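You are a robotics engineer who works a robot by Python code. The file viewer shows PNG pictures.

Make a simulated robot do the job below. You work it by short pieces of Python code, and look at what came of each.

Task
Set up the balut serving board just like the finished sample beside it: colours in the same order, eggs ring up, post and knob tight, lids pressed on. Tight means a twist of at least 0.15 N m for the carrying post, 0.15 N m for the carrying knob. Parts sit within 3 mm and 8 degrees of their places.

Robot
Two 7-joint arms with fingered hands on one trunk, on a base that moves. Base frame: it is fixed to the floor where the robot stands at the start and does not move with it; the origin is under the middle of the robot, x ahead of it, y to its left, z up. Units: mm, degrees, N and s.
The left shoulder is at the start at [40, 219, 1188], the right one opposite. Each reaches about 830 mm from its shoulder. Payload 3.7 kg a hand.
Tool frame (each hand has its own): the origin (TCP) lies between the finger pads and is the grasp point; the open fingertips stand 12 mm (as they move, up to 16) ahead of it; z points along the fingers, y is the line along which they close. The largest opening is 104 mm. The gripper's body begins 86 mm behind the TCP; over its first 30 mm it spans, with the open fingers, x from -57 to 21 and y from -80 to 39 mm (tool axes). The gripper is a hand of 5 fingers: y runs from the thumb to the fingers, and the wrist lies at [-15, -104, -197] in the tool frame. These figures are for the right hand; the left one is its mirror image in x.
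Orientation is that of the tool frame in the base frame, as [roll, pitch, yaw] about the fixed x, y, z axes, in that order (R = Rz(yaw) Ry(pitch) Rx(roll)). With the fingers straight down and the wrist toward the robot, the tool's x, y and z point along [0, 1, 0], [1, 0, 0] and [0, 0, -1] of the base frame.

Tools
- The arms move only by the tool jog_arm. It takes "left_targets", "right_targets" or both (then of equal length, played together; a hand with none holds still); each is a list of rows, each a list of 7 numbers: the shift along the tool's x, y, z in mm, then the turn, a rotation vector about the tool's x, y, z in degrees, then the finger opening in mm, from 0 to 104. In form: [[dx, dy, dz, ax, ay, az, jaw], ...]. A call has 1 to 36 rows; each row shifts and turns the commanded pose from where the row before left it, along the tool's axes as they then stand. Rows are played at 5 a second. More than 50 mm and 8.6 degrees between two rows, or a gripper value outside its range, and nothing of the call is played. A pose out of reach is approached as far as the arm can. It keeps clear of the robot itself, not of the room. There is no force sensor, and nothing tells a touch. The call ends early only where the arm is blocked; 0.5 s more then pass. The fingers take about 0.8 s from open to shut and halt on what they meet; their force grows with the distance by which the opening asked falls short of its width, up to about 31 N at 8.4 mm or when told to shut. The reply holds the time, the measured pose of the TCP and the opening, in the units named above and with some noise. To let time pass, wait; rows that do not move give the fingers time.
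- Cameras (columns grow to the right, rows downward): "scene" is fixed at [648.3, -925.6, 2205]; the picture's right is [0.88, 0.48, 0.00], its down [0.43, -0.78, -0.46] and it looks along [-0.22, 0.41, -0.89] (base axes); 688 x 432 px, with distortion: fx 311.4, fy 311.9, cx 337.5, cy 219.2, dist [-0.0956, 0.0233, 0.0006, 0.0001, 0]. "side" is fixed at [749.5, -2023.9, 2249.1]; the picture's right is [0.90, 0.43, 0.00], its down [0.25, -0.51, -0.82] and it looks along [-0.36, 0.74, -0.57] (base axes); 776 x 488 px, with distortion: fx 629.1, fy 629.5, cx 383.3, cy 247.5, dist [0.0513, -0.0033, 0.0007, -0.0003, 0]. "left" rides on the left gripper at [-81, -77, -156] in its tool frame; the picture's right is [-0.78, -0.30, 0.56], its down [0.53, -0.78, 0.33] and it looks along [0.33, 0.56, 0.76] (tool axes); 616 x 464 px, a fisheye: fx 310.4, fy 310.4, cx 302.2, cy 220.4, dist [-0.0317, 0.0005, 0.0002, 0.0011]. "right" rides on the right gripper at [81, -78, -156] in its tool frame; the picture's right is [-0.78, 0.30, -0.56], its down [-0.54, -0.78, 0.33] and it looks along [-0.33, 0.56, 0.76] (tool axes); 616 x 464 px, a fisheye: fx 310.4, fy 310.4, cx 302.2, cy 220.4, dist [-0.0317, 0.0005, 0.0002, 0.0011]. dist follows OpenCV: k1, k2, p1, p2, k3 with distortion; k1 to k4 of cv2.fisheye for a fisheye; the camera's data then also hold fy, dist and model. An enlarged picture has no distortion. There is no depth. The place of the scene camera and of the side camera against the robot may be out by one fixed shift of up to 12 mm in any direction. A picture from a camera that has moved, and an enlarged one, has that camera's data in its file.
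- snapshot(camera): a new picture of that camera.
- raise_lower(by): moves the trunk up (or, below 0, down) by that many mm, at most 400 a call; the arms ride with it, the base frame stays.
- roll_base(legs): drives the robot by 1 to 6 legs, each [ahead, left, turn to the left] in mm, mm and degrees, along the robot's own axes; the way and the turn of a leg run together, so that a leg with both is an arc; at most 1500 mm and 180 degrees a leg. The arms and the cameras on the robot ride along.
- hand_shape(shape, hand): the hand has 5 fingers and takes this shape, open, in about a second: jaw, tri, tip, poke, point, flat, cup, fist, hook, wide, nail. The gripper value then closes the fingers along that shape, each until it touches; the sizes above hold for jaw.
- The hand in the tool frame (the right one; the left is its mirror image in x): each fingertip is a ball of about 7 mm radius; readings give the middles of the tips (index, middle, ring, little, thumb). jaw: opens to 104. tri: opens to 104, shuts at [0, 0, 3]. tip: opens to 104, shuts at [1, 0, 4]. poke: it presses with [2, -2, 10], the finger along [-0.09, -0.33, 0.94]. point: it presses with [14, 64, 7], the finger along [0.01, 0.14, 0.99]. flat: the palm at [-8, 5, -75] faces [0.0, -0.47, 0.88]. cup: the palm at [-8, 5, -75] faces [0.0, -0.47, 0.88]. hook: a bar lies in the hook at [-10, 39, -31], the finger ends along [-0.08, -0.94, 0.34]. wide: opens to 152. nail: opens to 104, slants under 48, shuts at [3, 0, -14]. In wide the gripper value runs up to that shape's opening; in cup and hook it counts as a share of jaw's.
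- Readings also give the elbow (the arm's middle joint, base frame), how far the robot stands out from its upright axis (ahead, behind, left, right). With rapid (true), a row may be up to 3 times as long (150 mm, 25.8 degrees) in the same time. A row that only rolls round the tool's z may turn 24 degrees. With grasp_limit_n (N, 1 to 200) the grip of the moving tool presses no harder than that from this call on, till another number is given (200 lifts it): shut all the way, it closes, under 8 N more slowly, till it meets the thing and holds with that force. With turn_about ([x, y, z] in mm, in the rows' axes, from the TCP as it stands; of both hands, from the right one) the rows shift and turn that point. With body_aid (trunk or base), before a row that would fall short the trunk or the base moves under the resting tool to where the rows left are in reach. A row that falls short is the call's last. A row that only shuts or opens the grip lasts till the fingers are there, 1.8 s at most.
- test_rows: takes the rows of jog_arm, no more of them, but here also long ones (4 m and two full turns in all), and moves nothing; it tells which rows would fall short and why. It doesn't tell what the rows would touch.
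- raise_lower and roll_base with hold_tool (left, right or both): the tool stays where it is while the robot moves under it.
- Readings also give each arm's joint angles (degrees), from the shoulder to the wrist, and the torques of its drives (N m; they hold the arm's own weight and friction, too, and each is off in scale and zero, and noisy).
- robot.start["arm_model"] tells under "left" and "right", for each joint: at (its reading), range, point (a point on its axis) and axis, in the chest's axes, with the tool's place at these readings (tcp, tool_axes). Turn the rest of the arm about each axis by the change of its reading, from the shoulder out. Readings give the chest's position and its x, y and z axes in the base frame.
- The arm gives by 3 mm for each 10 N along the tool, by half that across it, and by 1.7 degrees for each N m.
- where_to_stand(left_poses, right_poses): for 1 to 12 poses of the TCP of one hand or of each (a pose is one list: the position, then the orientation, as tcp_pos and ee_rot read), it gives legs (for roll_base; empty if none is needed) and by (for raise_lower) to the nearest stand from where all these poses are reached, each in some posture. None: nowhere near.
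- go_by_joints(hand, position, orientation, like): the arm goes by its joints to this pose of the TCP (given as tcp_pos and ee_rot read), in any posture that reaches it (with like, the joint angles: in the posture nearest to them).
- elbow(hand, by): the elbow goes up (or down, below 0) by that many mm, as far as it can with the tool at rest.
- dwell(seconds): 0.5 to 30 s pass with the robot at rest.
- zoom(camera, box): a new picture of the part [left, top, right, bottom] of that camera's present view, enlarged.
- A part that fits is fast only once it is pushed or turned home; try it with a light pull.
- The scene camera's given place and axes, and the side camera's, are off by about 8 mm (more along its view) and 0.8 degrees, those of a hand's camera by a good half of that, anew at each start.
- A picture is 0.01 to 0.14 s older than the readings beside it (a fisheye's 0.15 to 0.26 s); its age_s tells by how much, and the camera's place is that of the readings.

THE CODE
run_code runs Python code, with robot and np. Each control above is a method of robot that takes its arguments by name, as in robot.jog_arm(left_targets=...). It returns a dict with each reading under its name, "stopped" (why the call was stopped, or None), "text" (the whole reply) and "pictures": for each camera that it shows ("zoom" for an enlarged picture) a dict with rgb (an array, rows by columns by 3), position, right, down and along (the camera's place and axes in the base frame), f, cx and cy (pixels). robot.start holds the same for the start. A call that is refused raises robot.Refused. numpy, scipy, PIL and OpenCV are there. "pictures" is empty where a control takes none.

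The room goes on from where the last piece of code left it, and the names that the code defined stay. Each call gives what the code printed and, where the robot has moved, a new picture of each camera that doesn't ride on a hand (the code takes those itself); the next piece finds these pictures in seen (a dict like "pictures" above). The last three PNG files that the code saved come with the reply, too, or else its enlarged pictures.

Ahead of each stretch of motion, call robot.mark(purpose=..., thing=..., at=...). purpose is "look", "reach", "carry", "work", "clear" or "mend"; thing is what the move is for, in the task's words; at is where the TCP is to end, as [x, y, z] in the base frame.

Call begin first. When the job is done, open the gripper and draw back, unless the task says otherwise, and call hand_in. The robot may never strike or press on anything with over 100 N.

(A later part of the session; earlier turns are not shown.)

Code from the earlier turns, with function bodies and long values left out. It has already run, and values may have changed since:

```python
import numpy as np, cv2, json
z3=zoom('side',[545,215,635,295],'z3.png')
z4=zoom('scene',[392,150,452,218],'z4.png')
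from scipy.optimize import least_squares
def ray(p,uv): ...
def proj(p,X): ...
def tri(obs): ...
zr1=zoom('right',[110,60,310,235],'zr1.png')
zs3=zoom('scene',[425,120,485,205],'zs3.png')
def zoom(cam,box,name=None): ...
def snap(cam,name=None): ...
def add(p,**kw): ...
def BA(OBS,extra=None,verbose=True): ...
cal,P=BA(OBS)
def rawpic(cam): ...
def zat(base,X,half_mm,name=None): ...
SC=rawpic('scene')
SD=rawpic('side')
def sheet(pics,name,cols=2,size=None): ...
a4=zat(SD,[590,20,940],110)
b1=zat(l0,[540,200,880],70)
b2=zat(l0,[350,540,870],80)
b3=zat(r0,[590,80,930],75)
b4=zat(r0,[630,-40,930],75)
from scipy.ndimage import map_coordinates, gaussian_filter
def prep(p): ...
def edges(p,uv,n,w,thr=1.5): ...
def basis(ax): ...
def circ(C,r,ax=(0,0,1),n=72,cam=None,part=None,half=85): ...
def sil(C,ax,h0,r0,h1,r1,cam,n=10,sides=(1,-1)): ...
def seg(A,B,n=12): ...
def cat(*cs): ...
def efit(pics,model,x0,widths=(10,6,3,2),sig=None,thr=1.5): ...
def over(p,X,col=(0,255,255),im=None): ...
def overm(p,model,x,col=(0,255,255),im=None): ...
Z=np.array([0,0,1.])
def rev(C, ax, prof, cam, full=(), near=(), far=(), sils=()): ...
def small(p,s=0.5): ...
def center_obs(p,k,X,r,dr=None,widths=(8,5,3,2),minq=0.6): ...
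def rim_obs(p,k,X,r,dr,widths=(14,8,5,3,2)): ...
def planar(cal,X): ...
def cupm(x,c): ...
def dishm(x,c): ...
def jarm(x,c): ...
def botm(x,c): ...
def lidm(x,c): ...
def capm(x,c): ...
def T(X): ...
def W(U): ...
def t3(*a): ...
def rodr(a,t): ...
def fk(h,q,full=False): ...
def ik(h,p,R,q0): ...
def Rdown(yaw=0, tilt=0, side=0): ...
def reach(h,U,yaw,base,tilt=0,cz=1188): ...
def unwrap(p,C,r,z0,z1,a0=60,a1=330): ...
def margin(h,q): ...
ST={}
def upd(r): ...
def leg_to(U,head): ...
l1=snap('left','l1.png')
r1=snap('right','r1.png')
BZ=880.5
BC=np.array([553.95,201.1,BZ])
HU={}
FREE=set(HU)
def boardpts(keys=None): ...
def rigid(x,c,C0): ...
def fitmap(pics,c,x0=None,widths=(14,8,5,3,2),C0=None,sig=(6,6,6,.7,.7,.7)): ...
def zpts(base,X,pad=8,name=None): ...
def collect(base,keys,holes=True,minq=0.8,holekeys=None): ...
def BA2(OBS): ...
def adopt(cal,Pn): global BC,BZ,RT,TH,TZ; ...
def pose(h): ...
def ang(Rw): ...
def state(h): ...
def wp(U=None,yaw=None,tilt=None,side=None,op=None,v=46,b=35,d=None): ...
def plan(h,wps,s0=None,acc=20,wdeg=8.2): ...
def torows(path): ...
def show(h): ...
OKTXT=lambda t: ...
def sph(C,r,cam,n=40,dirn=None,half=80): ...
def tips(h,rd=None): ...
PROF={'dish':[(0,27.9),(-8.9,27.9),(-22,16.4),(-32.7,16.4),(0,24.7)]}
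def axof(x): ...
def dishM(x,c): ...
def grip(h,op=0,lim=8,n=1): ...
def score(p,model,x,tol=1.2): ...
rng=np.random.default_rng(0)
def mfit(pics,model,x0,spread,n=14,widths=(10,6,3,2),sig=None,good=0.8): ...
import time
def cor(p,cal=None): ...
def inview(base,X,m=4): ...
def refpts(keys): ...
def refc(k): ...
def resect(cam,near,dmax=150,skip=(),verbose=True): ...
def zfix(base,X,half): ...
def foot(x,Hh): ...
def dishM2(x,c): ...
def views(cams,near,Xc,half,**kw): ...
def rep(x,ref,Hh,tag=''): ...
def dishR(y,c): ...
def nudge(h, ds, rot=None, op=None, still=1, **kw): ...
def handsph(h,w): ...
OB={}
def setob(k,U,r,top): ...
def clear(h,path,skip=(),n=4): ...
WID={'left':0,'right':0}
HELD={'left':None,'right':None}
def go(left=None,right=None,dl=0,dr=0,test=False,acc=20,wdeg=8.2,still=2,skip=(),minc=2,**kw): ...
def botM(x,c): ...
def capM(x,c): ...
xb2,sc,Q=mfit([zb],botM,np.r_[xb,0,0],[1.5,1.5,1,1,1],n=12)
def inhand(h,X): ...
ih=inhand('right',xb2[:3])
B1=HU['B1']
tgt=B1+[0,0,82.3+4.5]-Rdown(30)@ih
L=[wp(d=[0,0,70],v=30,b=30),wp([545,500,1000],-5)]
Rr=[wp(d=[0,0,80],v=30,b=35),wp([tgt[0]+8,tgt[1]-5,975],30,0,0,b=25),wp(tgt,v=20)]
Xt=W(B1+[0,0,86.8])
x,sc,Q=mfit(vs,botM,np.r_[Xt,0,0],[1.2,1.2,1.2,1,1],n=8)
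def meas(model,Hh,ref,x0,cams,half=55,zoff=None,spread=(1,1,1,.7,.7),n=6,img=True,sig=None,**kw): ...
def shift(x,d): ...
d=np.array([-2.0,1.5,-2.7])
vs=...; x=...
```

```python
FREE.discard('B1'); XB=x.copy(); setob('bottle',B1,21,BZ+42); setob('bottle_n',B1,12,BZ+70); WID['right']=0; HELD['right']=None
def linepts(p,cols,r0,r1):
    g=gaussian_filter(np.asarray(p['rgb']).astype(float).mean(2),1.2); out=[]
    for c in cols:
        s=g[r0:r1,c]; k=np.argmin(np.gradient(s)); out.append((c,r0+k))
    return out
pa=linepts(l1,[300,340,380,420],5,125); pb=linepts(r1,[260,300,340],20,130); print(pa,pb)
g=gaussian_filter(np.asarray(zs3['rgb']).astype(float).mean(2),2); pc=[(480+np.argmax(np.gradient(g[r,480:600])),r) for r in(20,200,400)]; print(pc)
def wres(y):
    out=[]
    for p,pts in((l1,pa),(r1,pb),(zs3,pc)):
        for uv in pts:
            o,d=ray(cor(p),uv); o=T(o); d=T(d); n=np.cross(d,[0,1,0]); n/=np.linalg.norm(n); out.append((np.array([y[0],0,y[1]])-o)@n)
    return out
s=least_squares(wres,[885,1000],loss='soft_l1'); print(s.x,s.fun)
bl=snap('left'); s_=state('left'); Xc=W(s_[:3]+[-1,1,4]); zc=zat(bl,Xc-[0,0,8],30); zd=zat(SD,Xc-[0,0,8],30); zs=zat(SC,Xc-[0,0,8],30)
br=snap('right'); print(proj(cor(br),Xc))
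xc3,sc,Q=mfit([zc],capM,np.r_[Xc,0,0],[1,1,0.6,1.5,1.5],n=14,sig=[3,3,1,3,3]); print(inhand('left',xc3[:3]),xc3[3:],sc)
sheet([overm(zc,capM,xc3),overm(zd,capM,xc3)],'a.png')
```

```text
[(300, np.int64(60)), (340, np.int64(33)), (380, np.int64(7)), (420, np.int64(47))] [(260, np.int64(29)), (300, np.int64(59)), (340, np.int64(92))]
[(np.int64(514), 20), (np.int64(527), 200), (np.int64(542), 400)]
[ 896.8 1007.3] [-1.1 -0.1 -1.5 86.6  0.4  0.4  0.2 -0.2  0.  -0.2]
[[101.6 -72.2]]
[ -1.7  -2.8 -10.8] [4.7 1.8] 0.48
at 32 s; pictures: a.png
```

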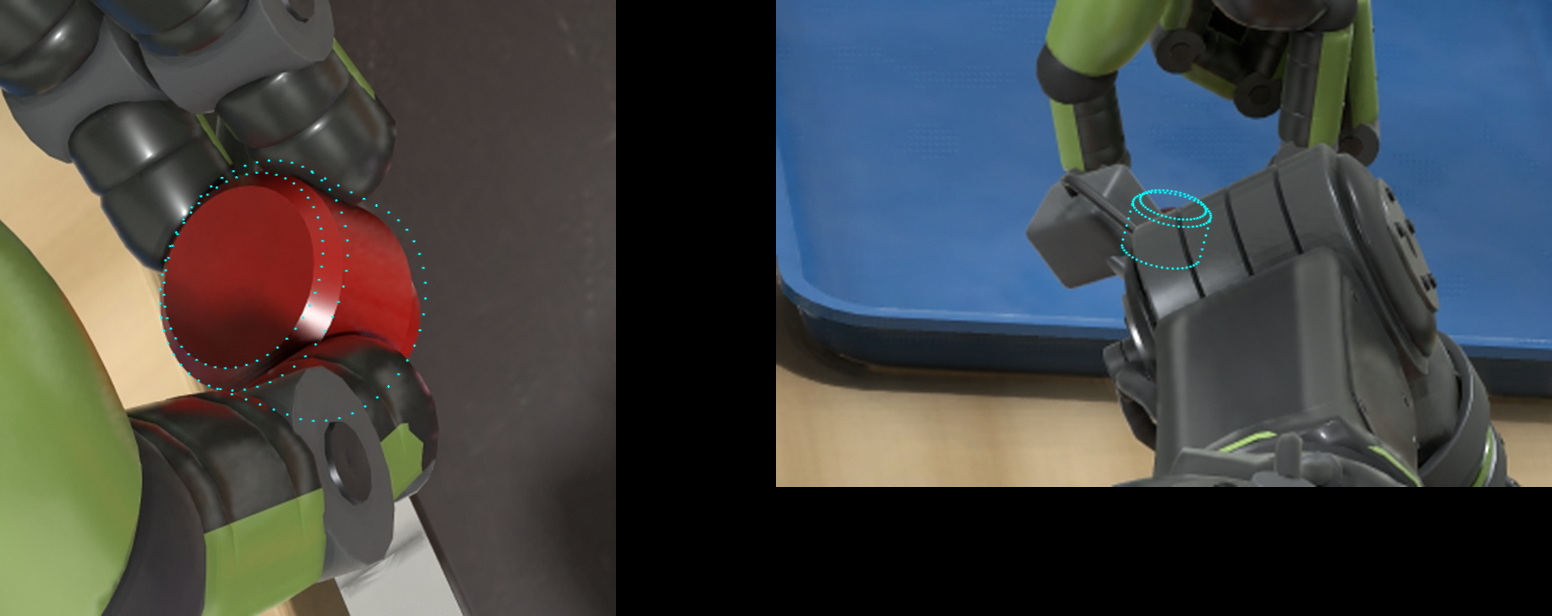

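```python
WALL=893
def occluders():
    Cs=[];rs=[]
    for h in('left','right'):
        w=ST[h+'_opening']; S=handsph(h,w); p,R=pose(h); idx=[(0,1),(1,2),(2,3),(3,4),(5,6),(6,7),(7,8),(10,11),(11,12),(12,13)]
        S=np.vstack([S[:-2]]+[S[a]+(S[b]-S[a])*t for a,b in idx for t in(.33,.66)]); Cs.append(p+S[:,:3]@R.T); rs.append(S[:,3])
    return np.vstack(Cs),np.concatenate(rs)
def hidden(p,X,occ):
    q=dict(p); q.pop('fix',None); o=cor(p)['position']; C,r=occ
    if 'fix' in p: C=C+(o-cor(q)['position'])*(p['cam'] in('left','right'))
    d=X-o; L=np.linalg.norm(d,axis=1); d=d/L[:,None]; t=d@(C-o).T; e2=((C-o)**2).sum(1)[None]-t**2
    return ((e2<(r[None]+0.5)**2)&(t>30)&(t-np.sqrt(np.maximum(r[None]**2-e2,0))<L[:,None]-2)).any(1)
def efit2(pics,model,xs,x0,sig,wmm=(2.5,1.2,0.6,0.3),occ=None):
    x=np.array(xs,float); qs=[]
    for p in pics: prep(p); qs.append(cor(p))
    for wi in list(wmm)+[wmm[-1]]:
        D=[]
        for p,q in zip(pics,qs):
            X,Tn=model(x,q['position']); uv=proj(q,X); t=proj(q,X+0.05*Tn)-uv; t/=np.linalg.norm(t,axis=1)[:,None]+1e-12; n=np.c_[t[:,1],-t[:,0]]
            s=np.linalg.norm(proj(q,X.mean(0)+q['right'])-proj(q,X.mean(0))); w=max(2,round(wi*s))
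            e,ok=edges(q,uv,n,w,1.5); vis=~hidden(p,X,occ) if occ is not None else np.ones(len(X),bool)
            D.append((e,n,ok&vis,max(s,3.),vis))
        def f(y): return np.concatenate([(((proj(q,model(y,q['position'])[0])-e)*n).sum(1))[ok]/s for q,(e,n,ok,s,vis) in zip(qs,D)])
        fs=max(0.12,wi/4); r=f(x)
        for it in range(3):
            J=np.stack([(f(x+np.eye(len(x))[j]*0.01)-r)/0.01 for j in range(len(x))],1); wt=1/(1+(r/fs)**2)/0.3**2
            A=J.T@(J*wt[:,None])+np.diag(1/np.array(sig,float)**2); x=x-np.linalg.solve(A,J.T@(wt*r)+(x-x0)/np.array(sig,float)**2); r=f(x)
    Q=[];tot=0;nn=0
    for q,(e,n,ok,s,vis) in zip(qs,D):
        r=((proj(q,model(x,q['position'])[0])-e)*n).sum(1)/s; g=ok*np.exp(-0.5*(r/0.2)**2); Q.append(round(float(g.sum()/max(vis.sum(),1)),2)); tot+=g.sum(); nn+=vis.sum()
    return x,tot/max(nn,1),Q,np.sqrt(np.diag(np.linalg.inv(A))),tot
def mfit2(pics,model,x0,spread,n=10,sig=None,occ=True,wmm=(2.0,1.0,0.5,0.3)):
    x0=np.array(x0,float); spread=np.array(spread,float); sig=spread*3+1e-4 if sig is None else sig; occ=occluders() if occ else None; best=None
    for i in range(n):
        s=x0+(rng.normal(size=len(x0))*spread if i else 0); w=wmm
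        if i>n*0.6: s=best[0]+rng.normal(size=len(x0))*spread*0.4; w=wmm[1:]
        o=efit2(pics,model,s,x0,sig,w,occ)
        if best is None or o[4]>best[4]: best=o
    return best[0],round(float(best[1]),2),best[2]
def overm(p,model,x,col=(0,255,255),im=None):
    X=model(np.array(x,float),cor(p)['position'])[0]; hd=hidden(p,X,occluders()); im=over(p,X[~hd],col,im)
    return over(p,X[hd],(255,128,0),im) if hd.any() else im
def meas(model,Hh,ref,x0,cams,half=55,zoff=None,spread=(1,1,1,.7,.7),n=8,img=True,sig=None,**kw):
    Xc=np.array(x0[:3])-[0,0,Hh/2 if zoff is None else zoff]
    vs=views(cams,ref,Xc,half,verbose=False,**kw)
    x,sc,Q=mfit2(vs,model,x0,list(spread),n=n,sig=sig); rep(x,ref,Hh,str(dict(zip(cams,Q))))
    if img: sheet([sq(overm(p,model,x)) for p in vs],'a.png',cols=4)
    return x,vs
def sq(im,n=420):
    im=np.asarray(im['rgb'] if isinstance(im,dict) else im).astype(np.uint8); h,w=im.shape[:2]; m=min(h,w); return cv2.resize(im[(h-m)//2:(h-m)//2+m,(w-m)//2:(w-m)//2+m],(n,n),interpolation=cv2.INTER_AREA)
t0=time.time(); xc3,sc,Q=mfit2([zc],capM,np.r_[Xc,0,0],[1,1,0.6,1.5,1.5],n=10); print(inhand('left',xc3[:3]),xc3[3:],sc,time.time()-t0)
sheet([sq(overm(zc,capM,xc3))],'a.png',cols=1)
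```

```text
[ 2.8  0.4 -3.5] [ 0.6 -0.1] 0.79 1.4705734252929688
at 32 s; pictures: a.png
```

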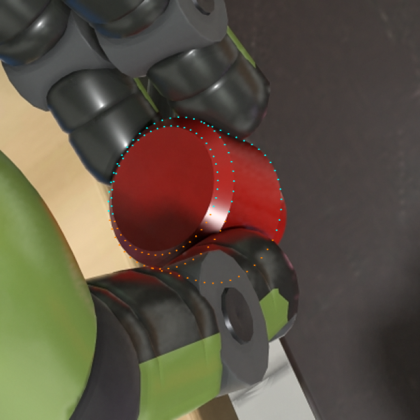

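```python
D2=T(P['dish2']); ih=inhand('left',xc3[:3]); MO=T(XB[:3]); tgt=MO+[0,0,21.5+5]-Rdown(0)@ih
robot.mark(purpose='carry',thing='red cap of the vinegar bottle',at=W(tgt-[0,0,13]).tolist())
Rr=[wp(d=[0,0,75],b=25),wp([D2[0],D2[1],985],-15,0,0,74,b=40),wp([D2[0],D2[1],908],v=30)]
L=[wp([tgt[0]-5,tgt[1]+12,1003],0,0,0,b=15),wp(tgt,v=18)]
go(left=L,right=Rr,dl=7)
x,vs=meas(capM,21.5,MO,np.r_[W(MO+[0,0,26.5]),0,0],['left','side','scene'],35,zoff=18,dmax=170)
```

```text
left clearance [('bottle_n', 6), ('bottle', 34), ('dish1', 64), ('board', 76)]
right clearance [('bottle', 7), ('bottle_n', 8), ('dish2', 15), ('wall', 16)]
left U [609.6, 298.2, 971.3] ang [0.03, 0.1, 0.2] open 15.3 q [59, 45, -55, 116, 44, -89, 54]
  off by [1.7, 0.3, -0.6, 0.0, 0.1, 0.2]
right U [813.4, -160.7, 909.9] ang [-14.67, 0.2, -0.4] open 75.3 q [82, 34, -90, 60, -123, 58, -126]
  off by [3.6, 2.1, 1.9, 0.3, 0.2, -0.4]
{'left': 0.75, 'side': 0.17, 'scene': 0.59} top [-0.12, -0.43, 26.82] tilt [-0.57, -0.22] foot [0.09, -0.34, 5.32]
at 37 s; pictures: scene, side, a.png
```

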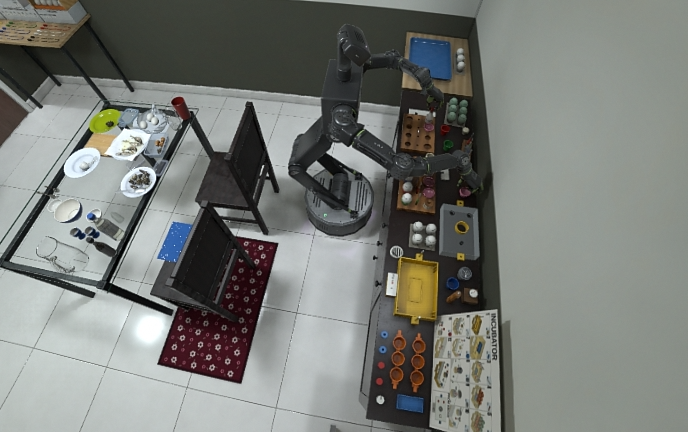

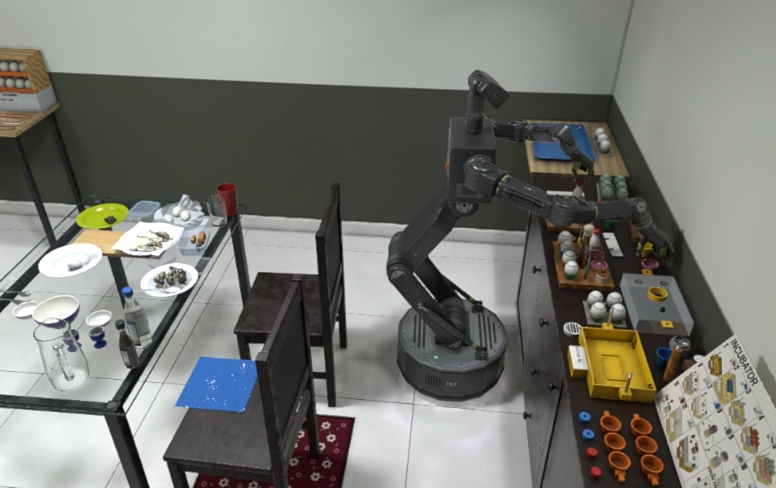

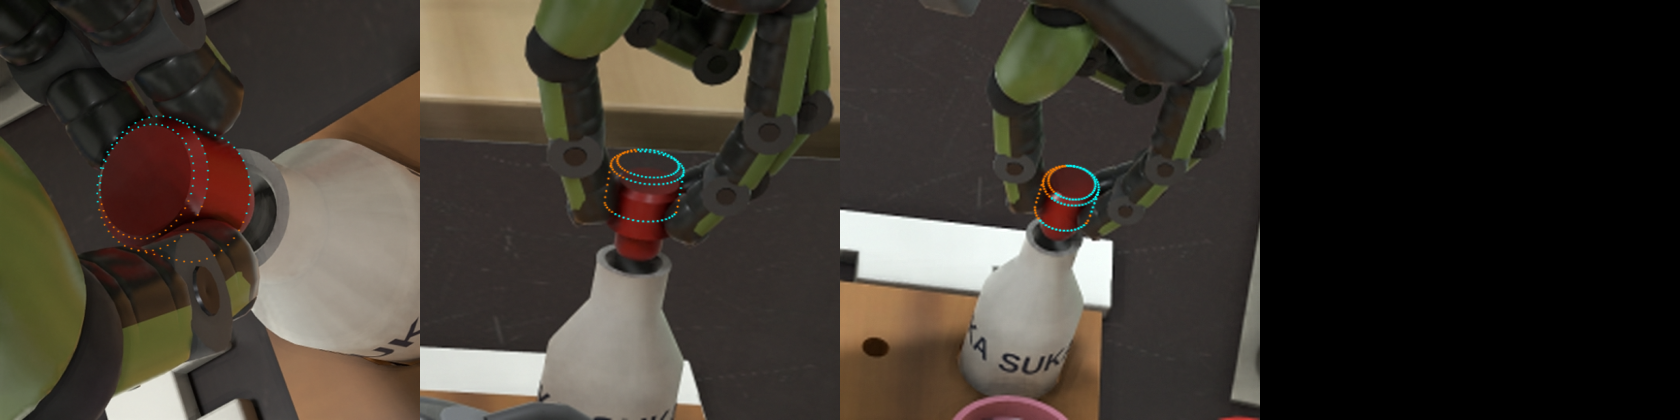

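```python
print([(p['cam'],np.round(p['fix'][0],2).tolist()) for p in vs])
def neckM(x,c): return rev(x[:3],axof(x),PROF['bottle'],c,full=(0,4),sils=((0,1),(1,2)))
for p in vs[1:]: p.pop('fix')
xn,sc,Q=mfit2(vs,neckM,XB[:3],[.7,.7,.7],n=6); print('mouth',np.round(T(xn)-MO,2),Q)
def capM2(x,c): return rev(x[:3],axof(x),PROF['cap'],c,full=(0,2),near=((1,80),(4,70)),sils=((0,1),(3,4)))
x,sc,Q=mfit2(vs,capM2,np.r_[W(MO+[0,0,26.5]),0,0],[1,1,1,1,1],n=10); rep(x,T(xn),21.5,str(Q))
sheet([sq(overm(p,neckM,xn,(255,255,0),overm(p,capM2,x)),560) for p in vs],'a.png',cols=3)
```

```text
[('left', [1.54, 0.42, -0.64, -0.21, 0.06, -0.01]), ('side', [-0.98, 1.61, 5.24, 0.0, -0.46, -0.41]), ('scene', [0.23, -0.62, 0.64, -0.05, 0.01, -0.02])]
mouth [ 0.5  0.6 -0.4] [0.46, 0.73, 0.56]
[0.71, 0.51, 0.49] top [-0.63, -0.94, 27.06] tilt [-0.63, -0.73] foot [-0.39, -0.67, 5.57]
at 37 s; pictures: a.png
```

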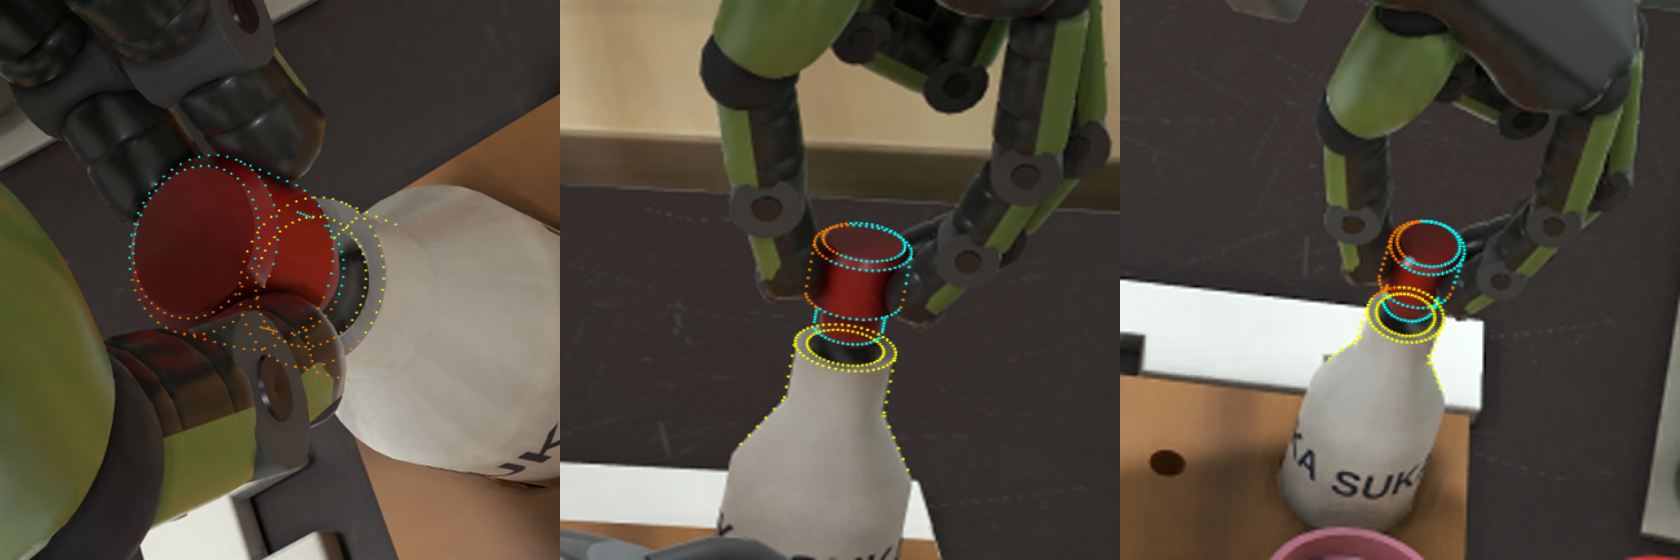

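```python
def views(cams,near,Xc,half,**kw):
    out=[]
    for c in cams:
        if c in('left','right'): b=resect(c,near,**kw)
        else:
            b=dict(SC if c=='scene' else SD); b['fix']=(FIXF[c],W(BC))
        out.append(zfix(b,Xc,half))
    return out
FIXF={'side':np.array([0.1,0.2,-0.2,-0.03,-0.02,0.03]),'scene':np.array([0.06,-0.4,0.25,-0.03,0.1,0.02])}
MO=T(xn); PROF['cap'][3]=(-17,7.1); PROF['cap'][4]=(-21.5,7.1)
def tq(h): return np.array(ST[h+'_joint torques'])
def wrench(h,dtau):
    q=np.array(ST[h+'_joint angles']); p,R,pts,axs=fk(h,q,True); Rc=np.array(ST['chest axes']).T
    J=np.vstack([np.cross(axs,(p-pts)/1000).T,axs.T]); w=np.linalg.lstsq(np.vstack([J.T,np.diag([.002]*3+[.3]*3)]),np.r_[dtau,np.zeros(6)],rcond=None)[0]; return T(Rc@w[:3]),T(Rc@w[3:])
robot.mark(purpose='work',thing='red cap of the vinegar bottle',at=W(state('left')[:3]+[0,0,-14]).tolist())
t0_=tq('left')
nudge('left',[[0.4,0.7,-3],[0,0,-4],[0,0,-4],[0,0,-3.5]],still=1,grasp_limit_n=25); print(wrench('left',tq('left')-t0_))
x,vs=meas(capM,13.1,MO,shift(x,[0.4,0.7,-14]),['left','side','scene'],30,dmax=170,img=False); im1=[sq(overm(p,capM,x)) for p in vs[:2]]
nudge('left',[[0,0,-3],[0,0,-3]],still=2); print(wrench('left',tq('left')-t0_))
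x,vs=meas(capM,13.1,MO,x,['left','side','scene'],30,dmax=170,img=False)
sheet(im1+[sq(overm(p,capM,x)) for p in vs[:2]],'a.png',cols=4)
```

```text
left U [609.0, 298.6, 958.0] ang [0.23, -0.0, 0.1] open 13.0 q [58, 45, -55, 116, 43, -87, 54]
(array([ 2. , -2.6, -0.5]), array([0.7, 0.5, 0.2]))
{'left': 0.69, 'side': 0.61, 'scene': 0.62} top [0.35, -0.38, 13.45] tilt [-1.04, -0.33] foot [0.59, -0.31, 0.36]
left U [611.0, 298.1, 956.0] ang [0.13, 0.3, 0.0] open 13.0 q [57, 45, -55, 115, 42, -87, 54]
(array([  1.1,   0.8, -12.1]), array([-0.1, -0.3, -0.1]))
{'left': 0.68, 'side': 0.61, 'scene': 0.6} top [0.45, -0.38, 13.53] tilt [-1.04, -0.79] foot [0.68, -0.2, 0.43]
at 39 s; pictures: scene, side, a.png
```

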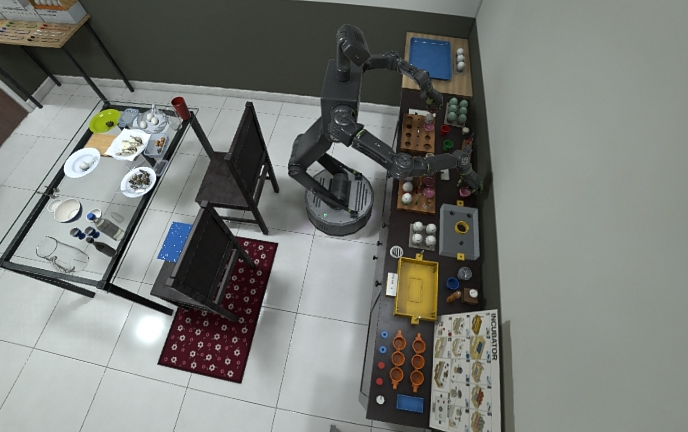

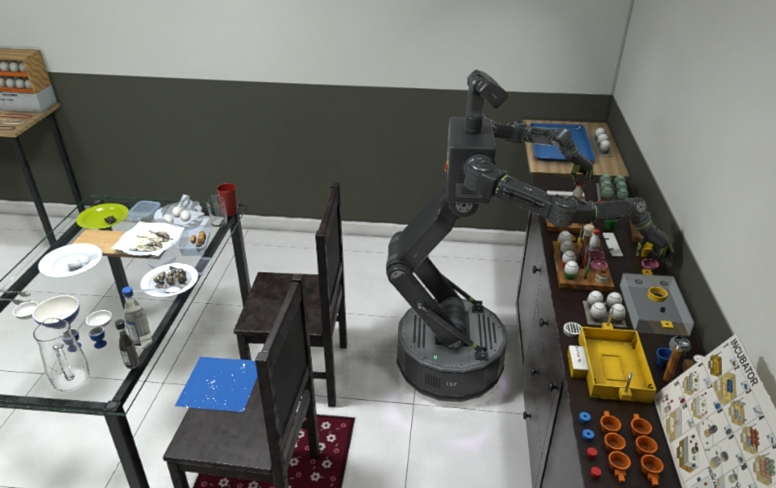

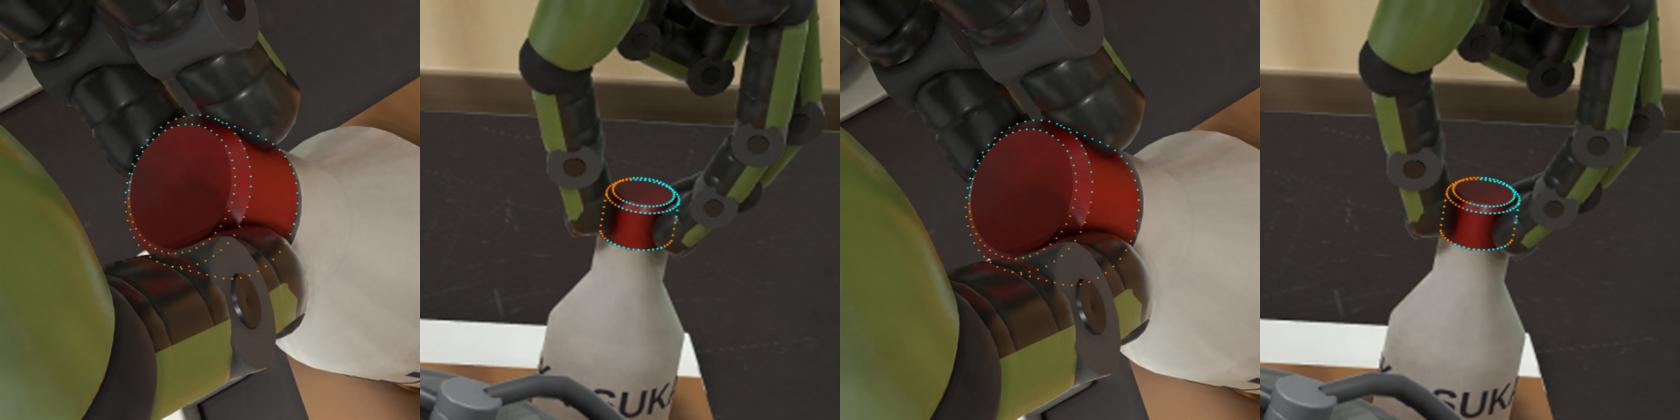

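```python
for p in(b1,b2): p['cam']='left'
a4['cam']='side'
xs,sc,Q=mfit2([b3,a4,z4],capM,P['s_cap']-[0,0,1.5],[.7,.7,.7],n=8,occ=False); print('sample cap',T(xs)-[0,0,BZ],Q,'mine',T(x[:3])-[0,0,BZ])
xs2,sc,Q=mfit2([b3,a4,z4],dishM,W(T(P['s_dish'])+[0,65.6,0]),[1,1,1],n=8,occ=False); print('sample dish',T(xs2)-[0,0,BZ],Q)
PROF['lid']=[(0,7.9),(-13.9,21.4),(-17.8,21.4),(-21.4,17)]
def lidM(x,c): return rev(x[:3],axof(x),PROF['lid'],c,full=(0,),near=((1,125),(2,65)))
xs3,sc,Q=mfit2([b4,z3,z4],lidM,P['s_lid'],[.7,.7,.7],n=8,occ=False); print('sample lid',T(xs3)-[0,0,BZ],Q)
PROF['cup']=[(0,26.1),(-33,16.5),(-42.5,16.4),(0,22.9)]
def cupM(x,c): return rev(x[:3],axof(x),PROF['cup'],c,full=(0,3),near=((2,70),),sils=((0,1),))
xs4,sc,Q=mfit2([zr1,a4,z4],lambda x,c:rev(x[:3],Z,PROF['cup'],c,near=((0,100),),sils=((0,1),)),W([510.5,-78,BZ+30]),[1,1,1],n=8,occ=False); print('sample cup',T(xs4)-[0,0,BZ],Q)
sheet([sq(over(b3,np.vstack([capM(xs,cor(b3)['position'])[0],dishM(xs2,cor(b3)['position'])[0]])),616),over(b4,lidM(xs3,cor(b4)['position'])[0])],'a.png')
```

```text
sample cap [619.5 -77.8  83.4] [0.6, 0.46, 0.64] mine [609.3 300.9  83.2]
sample dish [ 619.2 -143.7   20. ] [0.29, 0.83, 0.96]
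sample lid [ 619.3 -275.4   46.4] [0.87, 0.8, 0.88]
sample cup [509.4 -77.7  30.3] [0.83, 0.25, 0.77]
at 39 s; pictures: a.png
```

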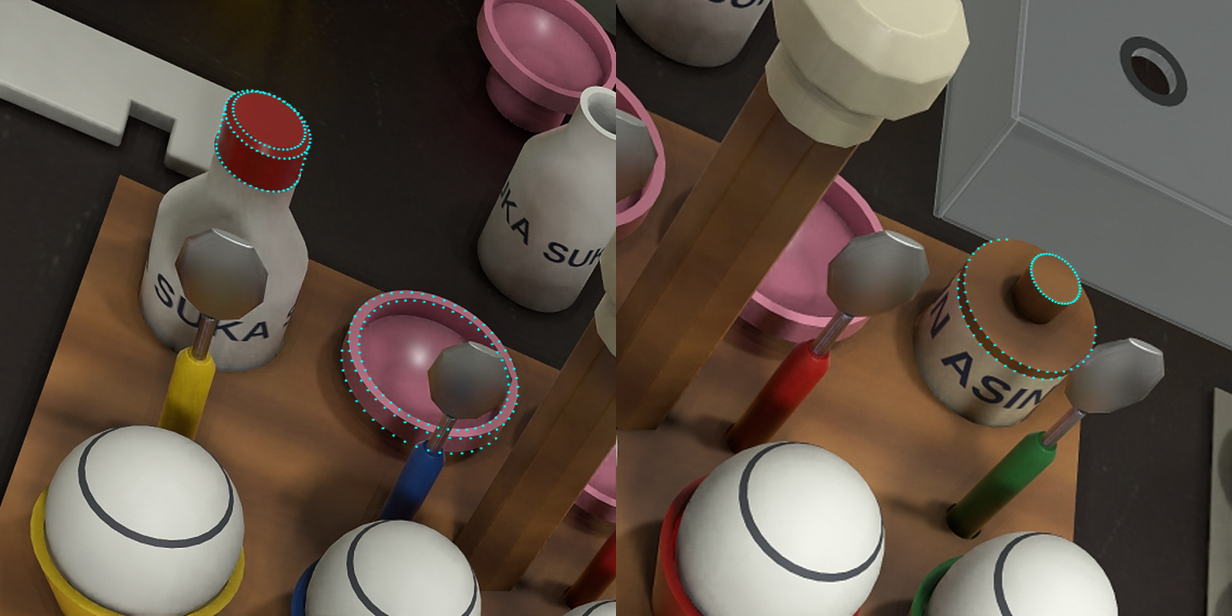

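```python
nudge('left',[[0,0,-2],[0,0,-2]],still=1); print(wrench('left',tq('left')-t0_))
nudge('left',[[0,0,4],[0,0,4],[0,0,3],[0,0,1.5]],still=2); print(wrench('left',tq('left')-t0_))
x,vs=meas(capM,13.1,MO,shift(x,[0,0,2]),['left','side','scene'],45,zoff=25,dmax=170,img=False,spread=(1,1,1.5,.7,.7))
def shM(x,c): return rev(x[:3],axof(x),PROF['bottle'],c,sils=((0,1),(1,2),(2,3)))
xn2,sc,Q=mfit2(vs,shM,xn+[0,0,1],[.5,.5,1.5],n=8); print('bottle mouth',np.round(T(xn2)-MO,2),Q)
sheet([sq(overm(p,shM,xn2,(255,255,0),overm(p,capM,x)),520) for p in vs],'a.png',cols=3)
```

```text
left U [611.1, 298.1, 955.5] ang [0.03, 0.5, 0.0] open 13.0 q [57, 45, -55, 115, 42, -86, 54]
(array([  5.5,  -1.5, -17.1]), array([0.2, 0.2, 0.1]))
left U [610.7, 299.0, 958.2] ang [0.03, 0.0, -0.0] open 12.0 q [58, 45, -55, 116, 43, -87, 54]
(array([-1.1,  0.5,  0.5]), array([-0.1, -0.1, -0. ]))
{'left': 0.52, 'side': 0.54, 'scene': 0.66} top [0.41, 0.86, 14.41] tilt [-0.08, -0.29] foot [0.43, 0.93, 1.31]
bottle mouth [-0.5 -0.2  1.4] [0.54, 0.62, 0.57]
at 42 s; pictures: scene, side, a.png
```

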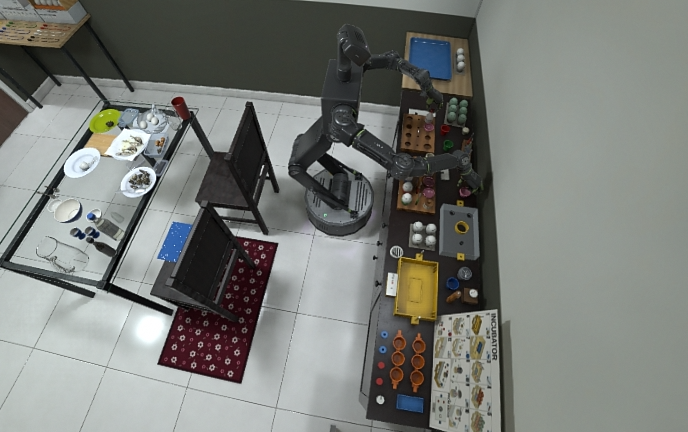

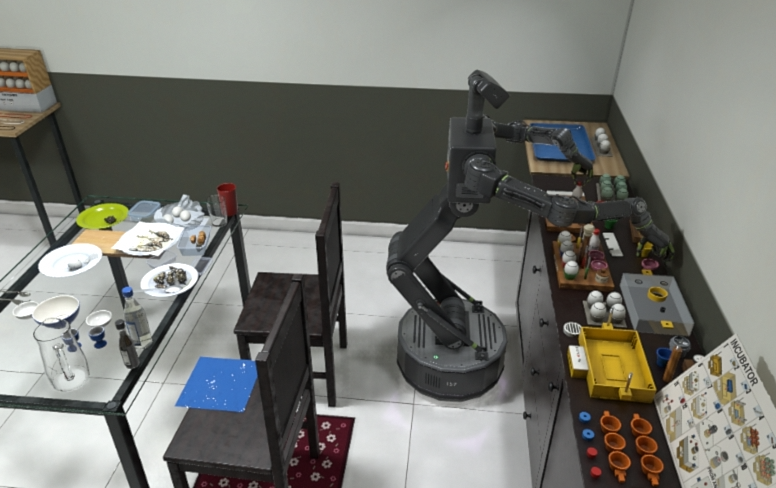

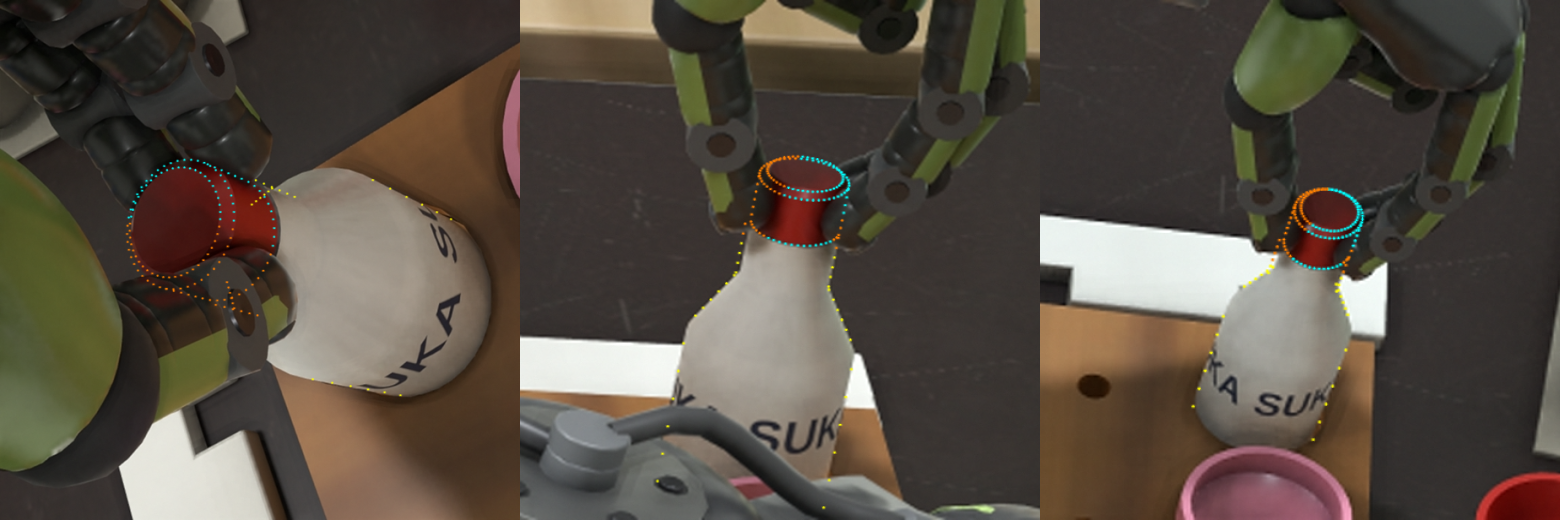

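```python
Xl=W(B1+[0,0,25]); pa_=[zat(SC,Xl,40),zat(SD,Xl,40)]
robot.mark(purpose='clear',thing='red cap of the vinegar bottle',at=W([609,300,1000]).tolist())
nudge('left',[[0,0,-1.5]],still=0); grip('left',42,12,n=2)
pb_=[zat(SC,Xl,40),zat(SD,Xl,40)]
def tshift(a,b,X,half=14):
    uv=proj(cor(a),X)[0].astype(int); A=cv2.cvtColor(np.asarray(a['rgb']),cv2.COLOR_RGB2GRAY); B=cv2.cvtColor(np.asarray(b['rgb']),cv2.COLOR_RGB2GRAY)
    m=cv2.matchTemplate(B[uv[1]-half-15:uv[1]+half+15,uv[0]-2*half-15:uv[0]+2*half+15],A[uv[1]-half:uv[1]+half,uv[0]-2*half:uv[0]+2*half],cv2.TM_CCOEFF_NORMED); m=cv2.resize(m,None,fx=9,fy=9,interpolation=cv2.INTER_CUBIC)
    _,v,_,l=cv2.minMaxLoc(m); return np.round((np.array(l)-4)/9-15,1),round(v,2),'px per mm up',np.round(proj(cor(a),X+Z)[0]-proj(cor(a),X)[0],1)
print(tshift(pa_[0],pb_[0],W(B1+[-3,-20,20])))
br=snap('right'); zb=zat(br,P['dish2']-[0,0,8],50); xd2,sc,Q=mfit2([zb],dishM,P['dish2'],[1.5,1.5,1],n=6); print(T(xd2),sc)
sheet([sq(pa_[0]),sq(pb_[0]),sq(overm(zb,dishM,xd2))],'a.png',cols=3)
```

```text
left U [609.7, 299.9, 957.4] ang [0.03, 0.0, -0.0] open 12.5 q [58, 45, -55, 116, 43, -87, 54]
left U [609.7, 299.8, 957.2] ang [0.03, -0.0, 0.1] open 42.0 q [58, 45, -55, 116, 43, -87, 54]
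  tips [-8.7, 27.9, 4.6] [7.8, 28.2, 3.6] [0.1, -28.7, 3.2]
(array([0.1, 3.4]), 0.99, 'px per mm up', array([ 0.6, -1.8]))
[ 810.5 -161.6  884.9] 0.88
at 44 s; pictures: scene, side, a.png
```

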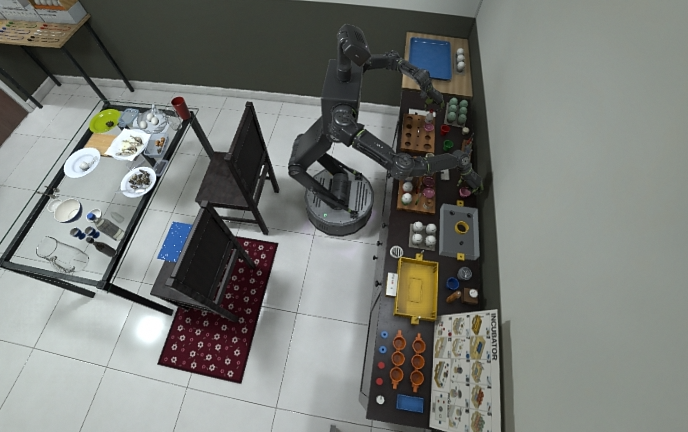

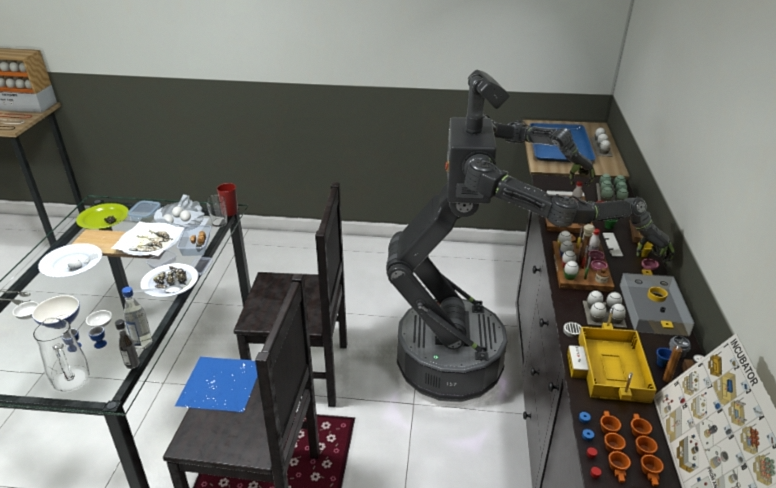

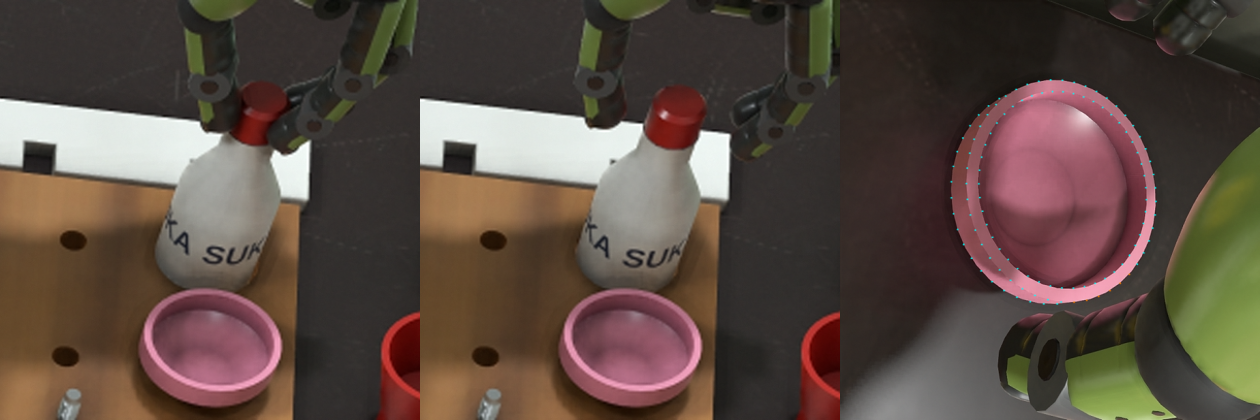

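```python
setob('bottle_n',B1,12,BZ+85); WID['left']=0; HELD['left']=None
RC=T(P['red'])
robot.mark(purpose='reach',thing='red egg cup',at=W(RC).tolist())
go(left=[wp(d=[0,0,40],b=18),wp([RC[0],RC[1],997],0,0,0,70,b=25),wp([RC[0],RC[1],RC[2]+20],v=30)])
bl=snap('left'); zc=zat(bl,P['red']-[0,0,18],48); xr,sc,Q=mfit2([zc],cupM,P['red'],[1.5,1.5,1],n=6); print(T(xr),sc)
sheet([sq(overm(zc,cupM,xr))],'a.png',cols=1)
```

```text
left clearance [('bottle_n', 7), ('red', 15), ('dish1', 21), ('bottle', 26)]
left U [704.1, 241.4, 917.8] ang [0.03, -0.0, 0.1] open 70.0 q [62, 28, -61, 90, 36, -78, 50]
  off by [1.1, -0.3, 1.0, 0.0, -0.0, 0.1]
[701.8 240.6 896.6] 0.89
at 46 s; pictures: scene, side, a.png
```

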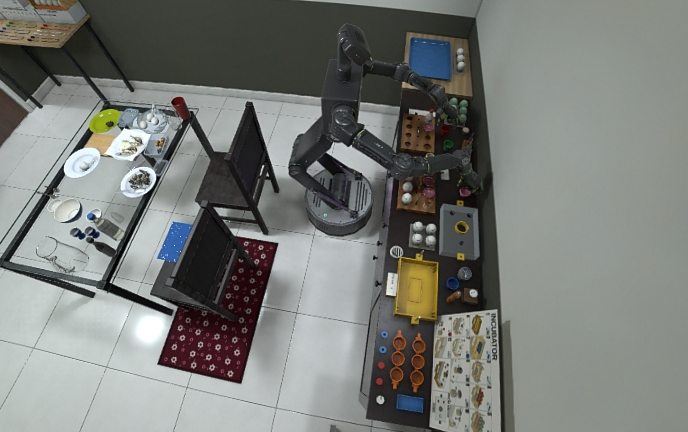

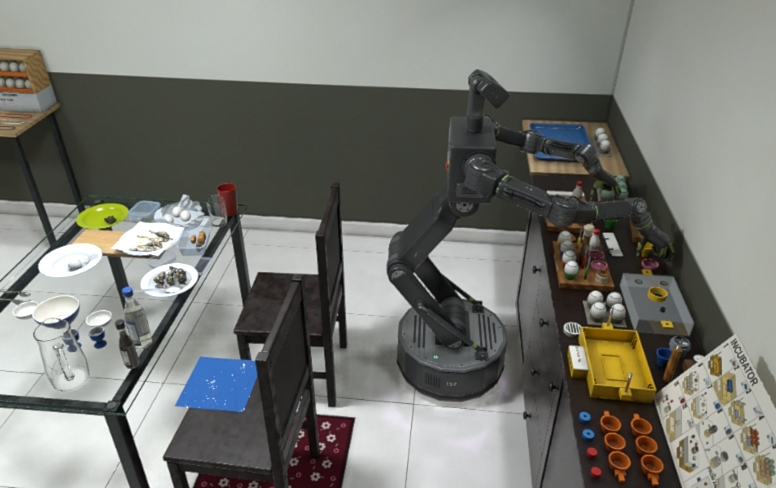

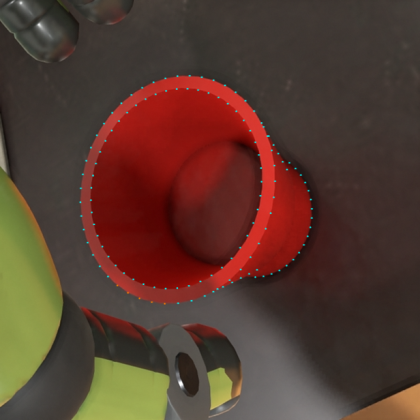

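```python
def take(h,X,dz,op,lim,model,zoff,half,skip,off=(0,0),spread=(1,1,.5,1,1)):
    U=T(X[:3]); s=state(h); o=Rdown(*s[3:6])@np.array([off[0],off[1],0])
    go(**{h:[wp(U+[0,0,dz]-o,op=op,v=18)]},still=0,skip=skip)
    grip(h,0,lim,n=2)
    b=snap(h); s=state(h); X0=W(s[:3]+o-[0,0,dz]); z=zat(b,X0-[0,0,zoff],half)
    x,sc,Q=mfit2([z],model,np.r_[X0,0,0],list(spread),n=10); ih=inhand(h,x[:3]); print('in hand',np.round(ih,2),'tilt',np.round(T([x[3],x[4],0])[:2],1),sc)
    sheet([sq(overm(z,model,x))],'a.png',cols=1); return x,ih
x,ih=take('left',xr,-2.0,64,8,cupM,18,48,('red',),off=(1,-1))
```

```text
left U [702.6, 238.5, 894.7] ang [0.03, -0.0, 0.1] open 63.1 q [60, 28, -62, 89, 34, -76, 50]
  off by [-0.2, -1.1, 0.1, 0.0, -0.0, 0.0]
left U [702.7, 238.9, 894.2] ang [0.03, -0.0, 0.1] open 42.9 q [60, 28, -62, 89, 34, -76, 50]
  tips [-8.2, 27.6, 4.2] [9.4, 29.6, 4.2] [0.5, -30.7, 2.9]
in hand [ 0.6 -2.8 -3. ] tilt [0.5 1.3] 0.91
at 49 s; pictures: scene, side, a.png
```

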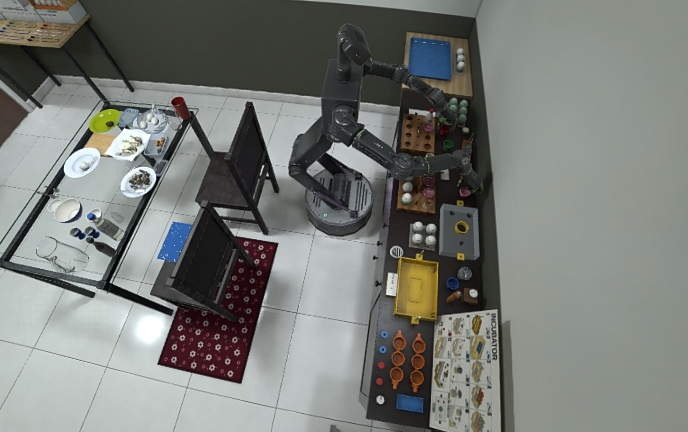

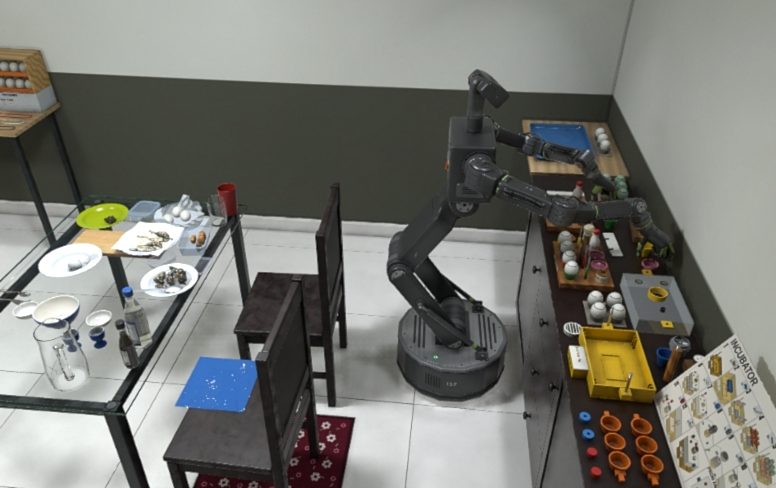

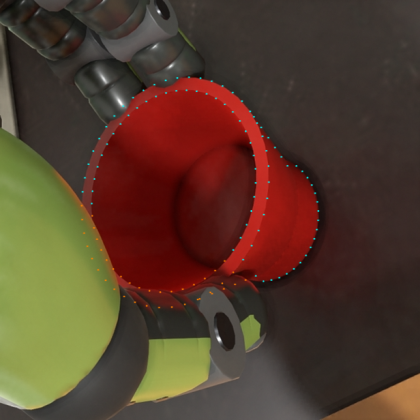

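```python
def carry(h,name,hole,ih,Hh,rr,zc,yaw,gap=4.5,via=(),other=None,**kw):
    OB.pop(name,None); WID[h]=ST[h+'_opening']+6; HELD[h]=(rr,Hh+ih[2]); ref=HU[hole]
    tgt=ref+[0,0,Hh+gap]-Rdown(yaw)@ih; s=state(h)
    Wp=[wp([s[0],s[1],zc],v=32,b=28)]+list(via)+[wp([tgt[0],tgt[1],max(zc-8,tgt[2]+22)],yaw,0,0,b=20),wp(tgt,v=20)]
    go(**{h:Wp},**(other or {}),skip=('board',)+kw.pop('skip',()),**kw); return np.r_[W(ref+[0,0,Hh+gap]),0,0]
robot.mark(purpose='carry',thing='red egg cup',at=W(HU['C3']+[0,0,28]).tolist())
x0=carry('left','red','C3',ih,42.5,16,962,0)
x,vs=meas(cupM,42.5,HU['C3'],x0,['left','side','scene'],48)
```

```text
left U [501.1, 168.4, 922.8] ang [0.23, -0.0, 0.2] open 42.5 q [56, 28, -72, 131, 28, -106, 79]
{'left': 0.86, 'side': 0.17, 'scene': 0.82} top [0.54, 0.49, 47.57] tilt [0.58, 1.28] foot [0.11, -0.46, 5.09]
at 51 s; pictures: scene, side, a.png
```

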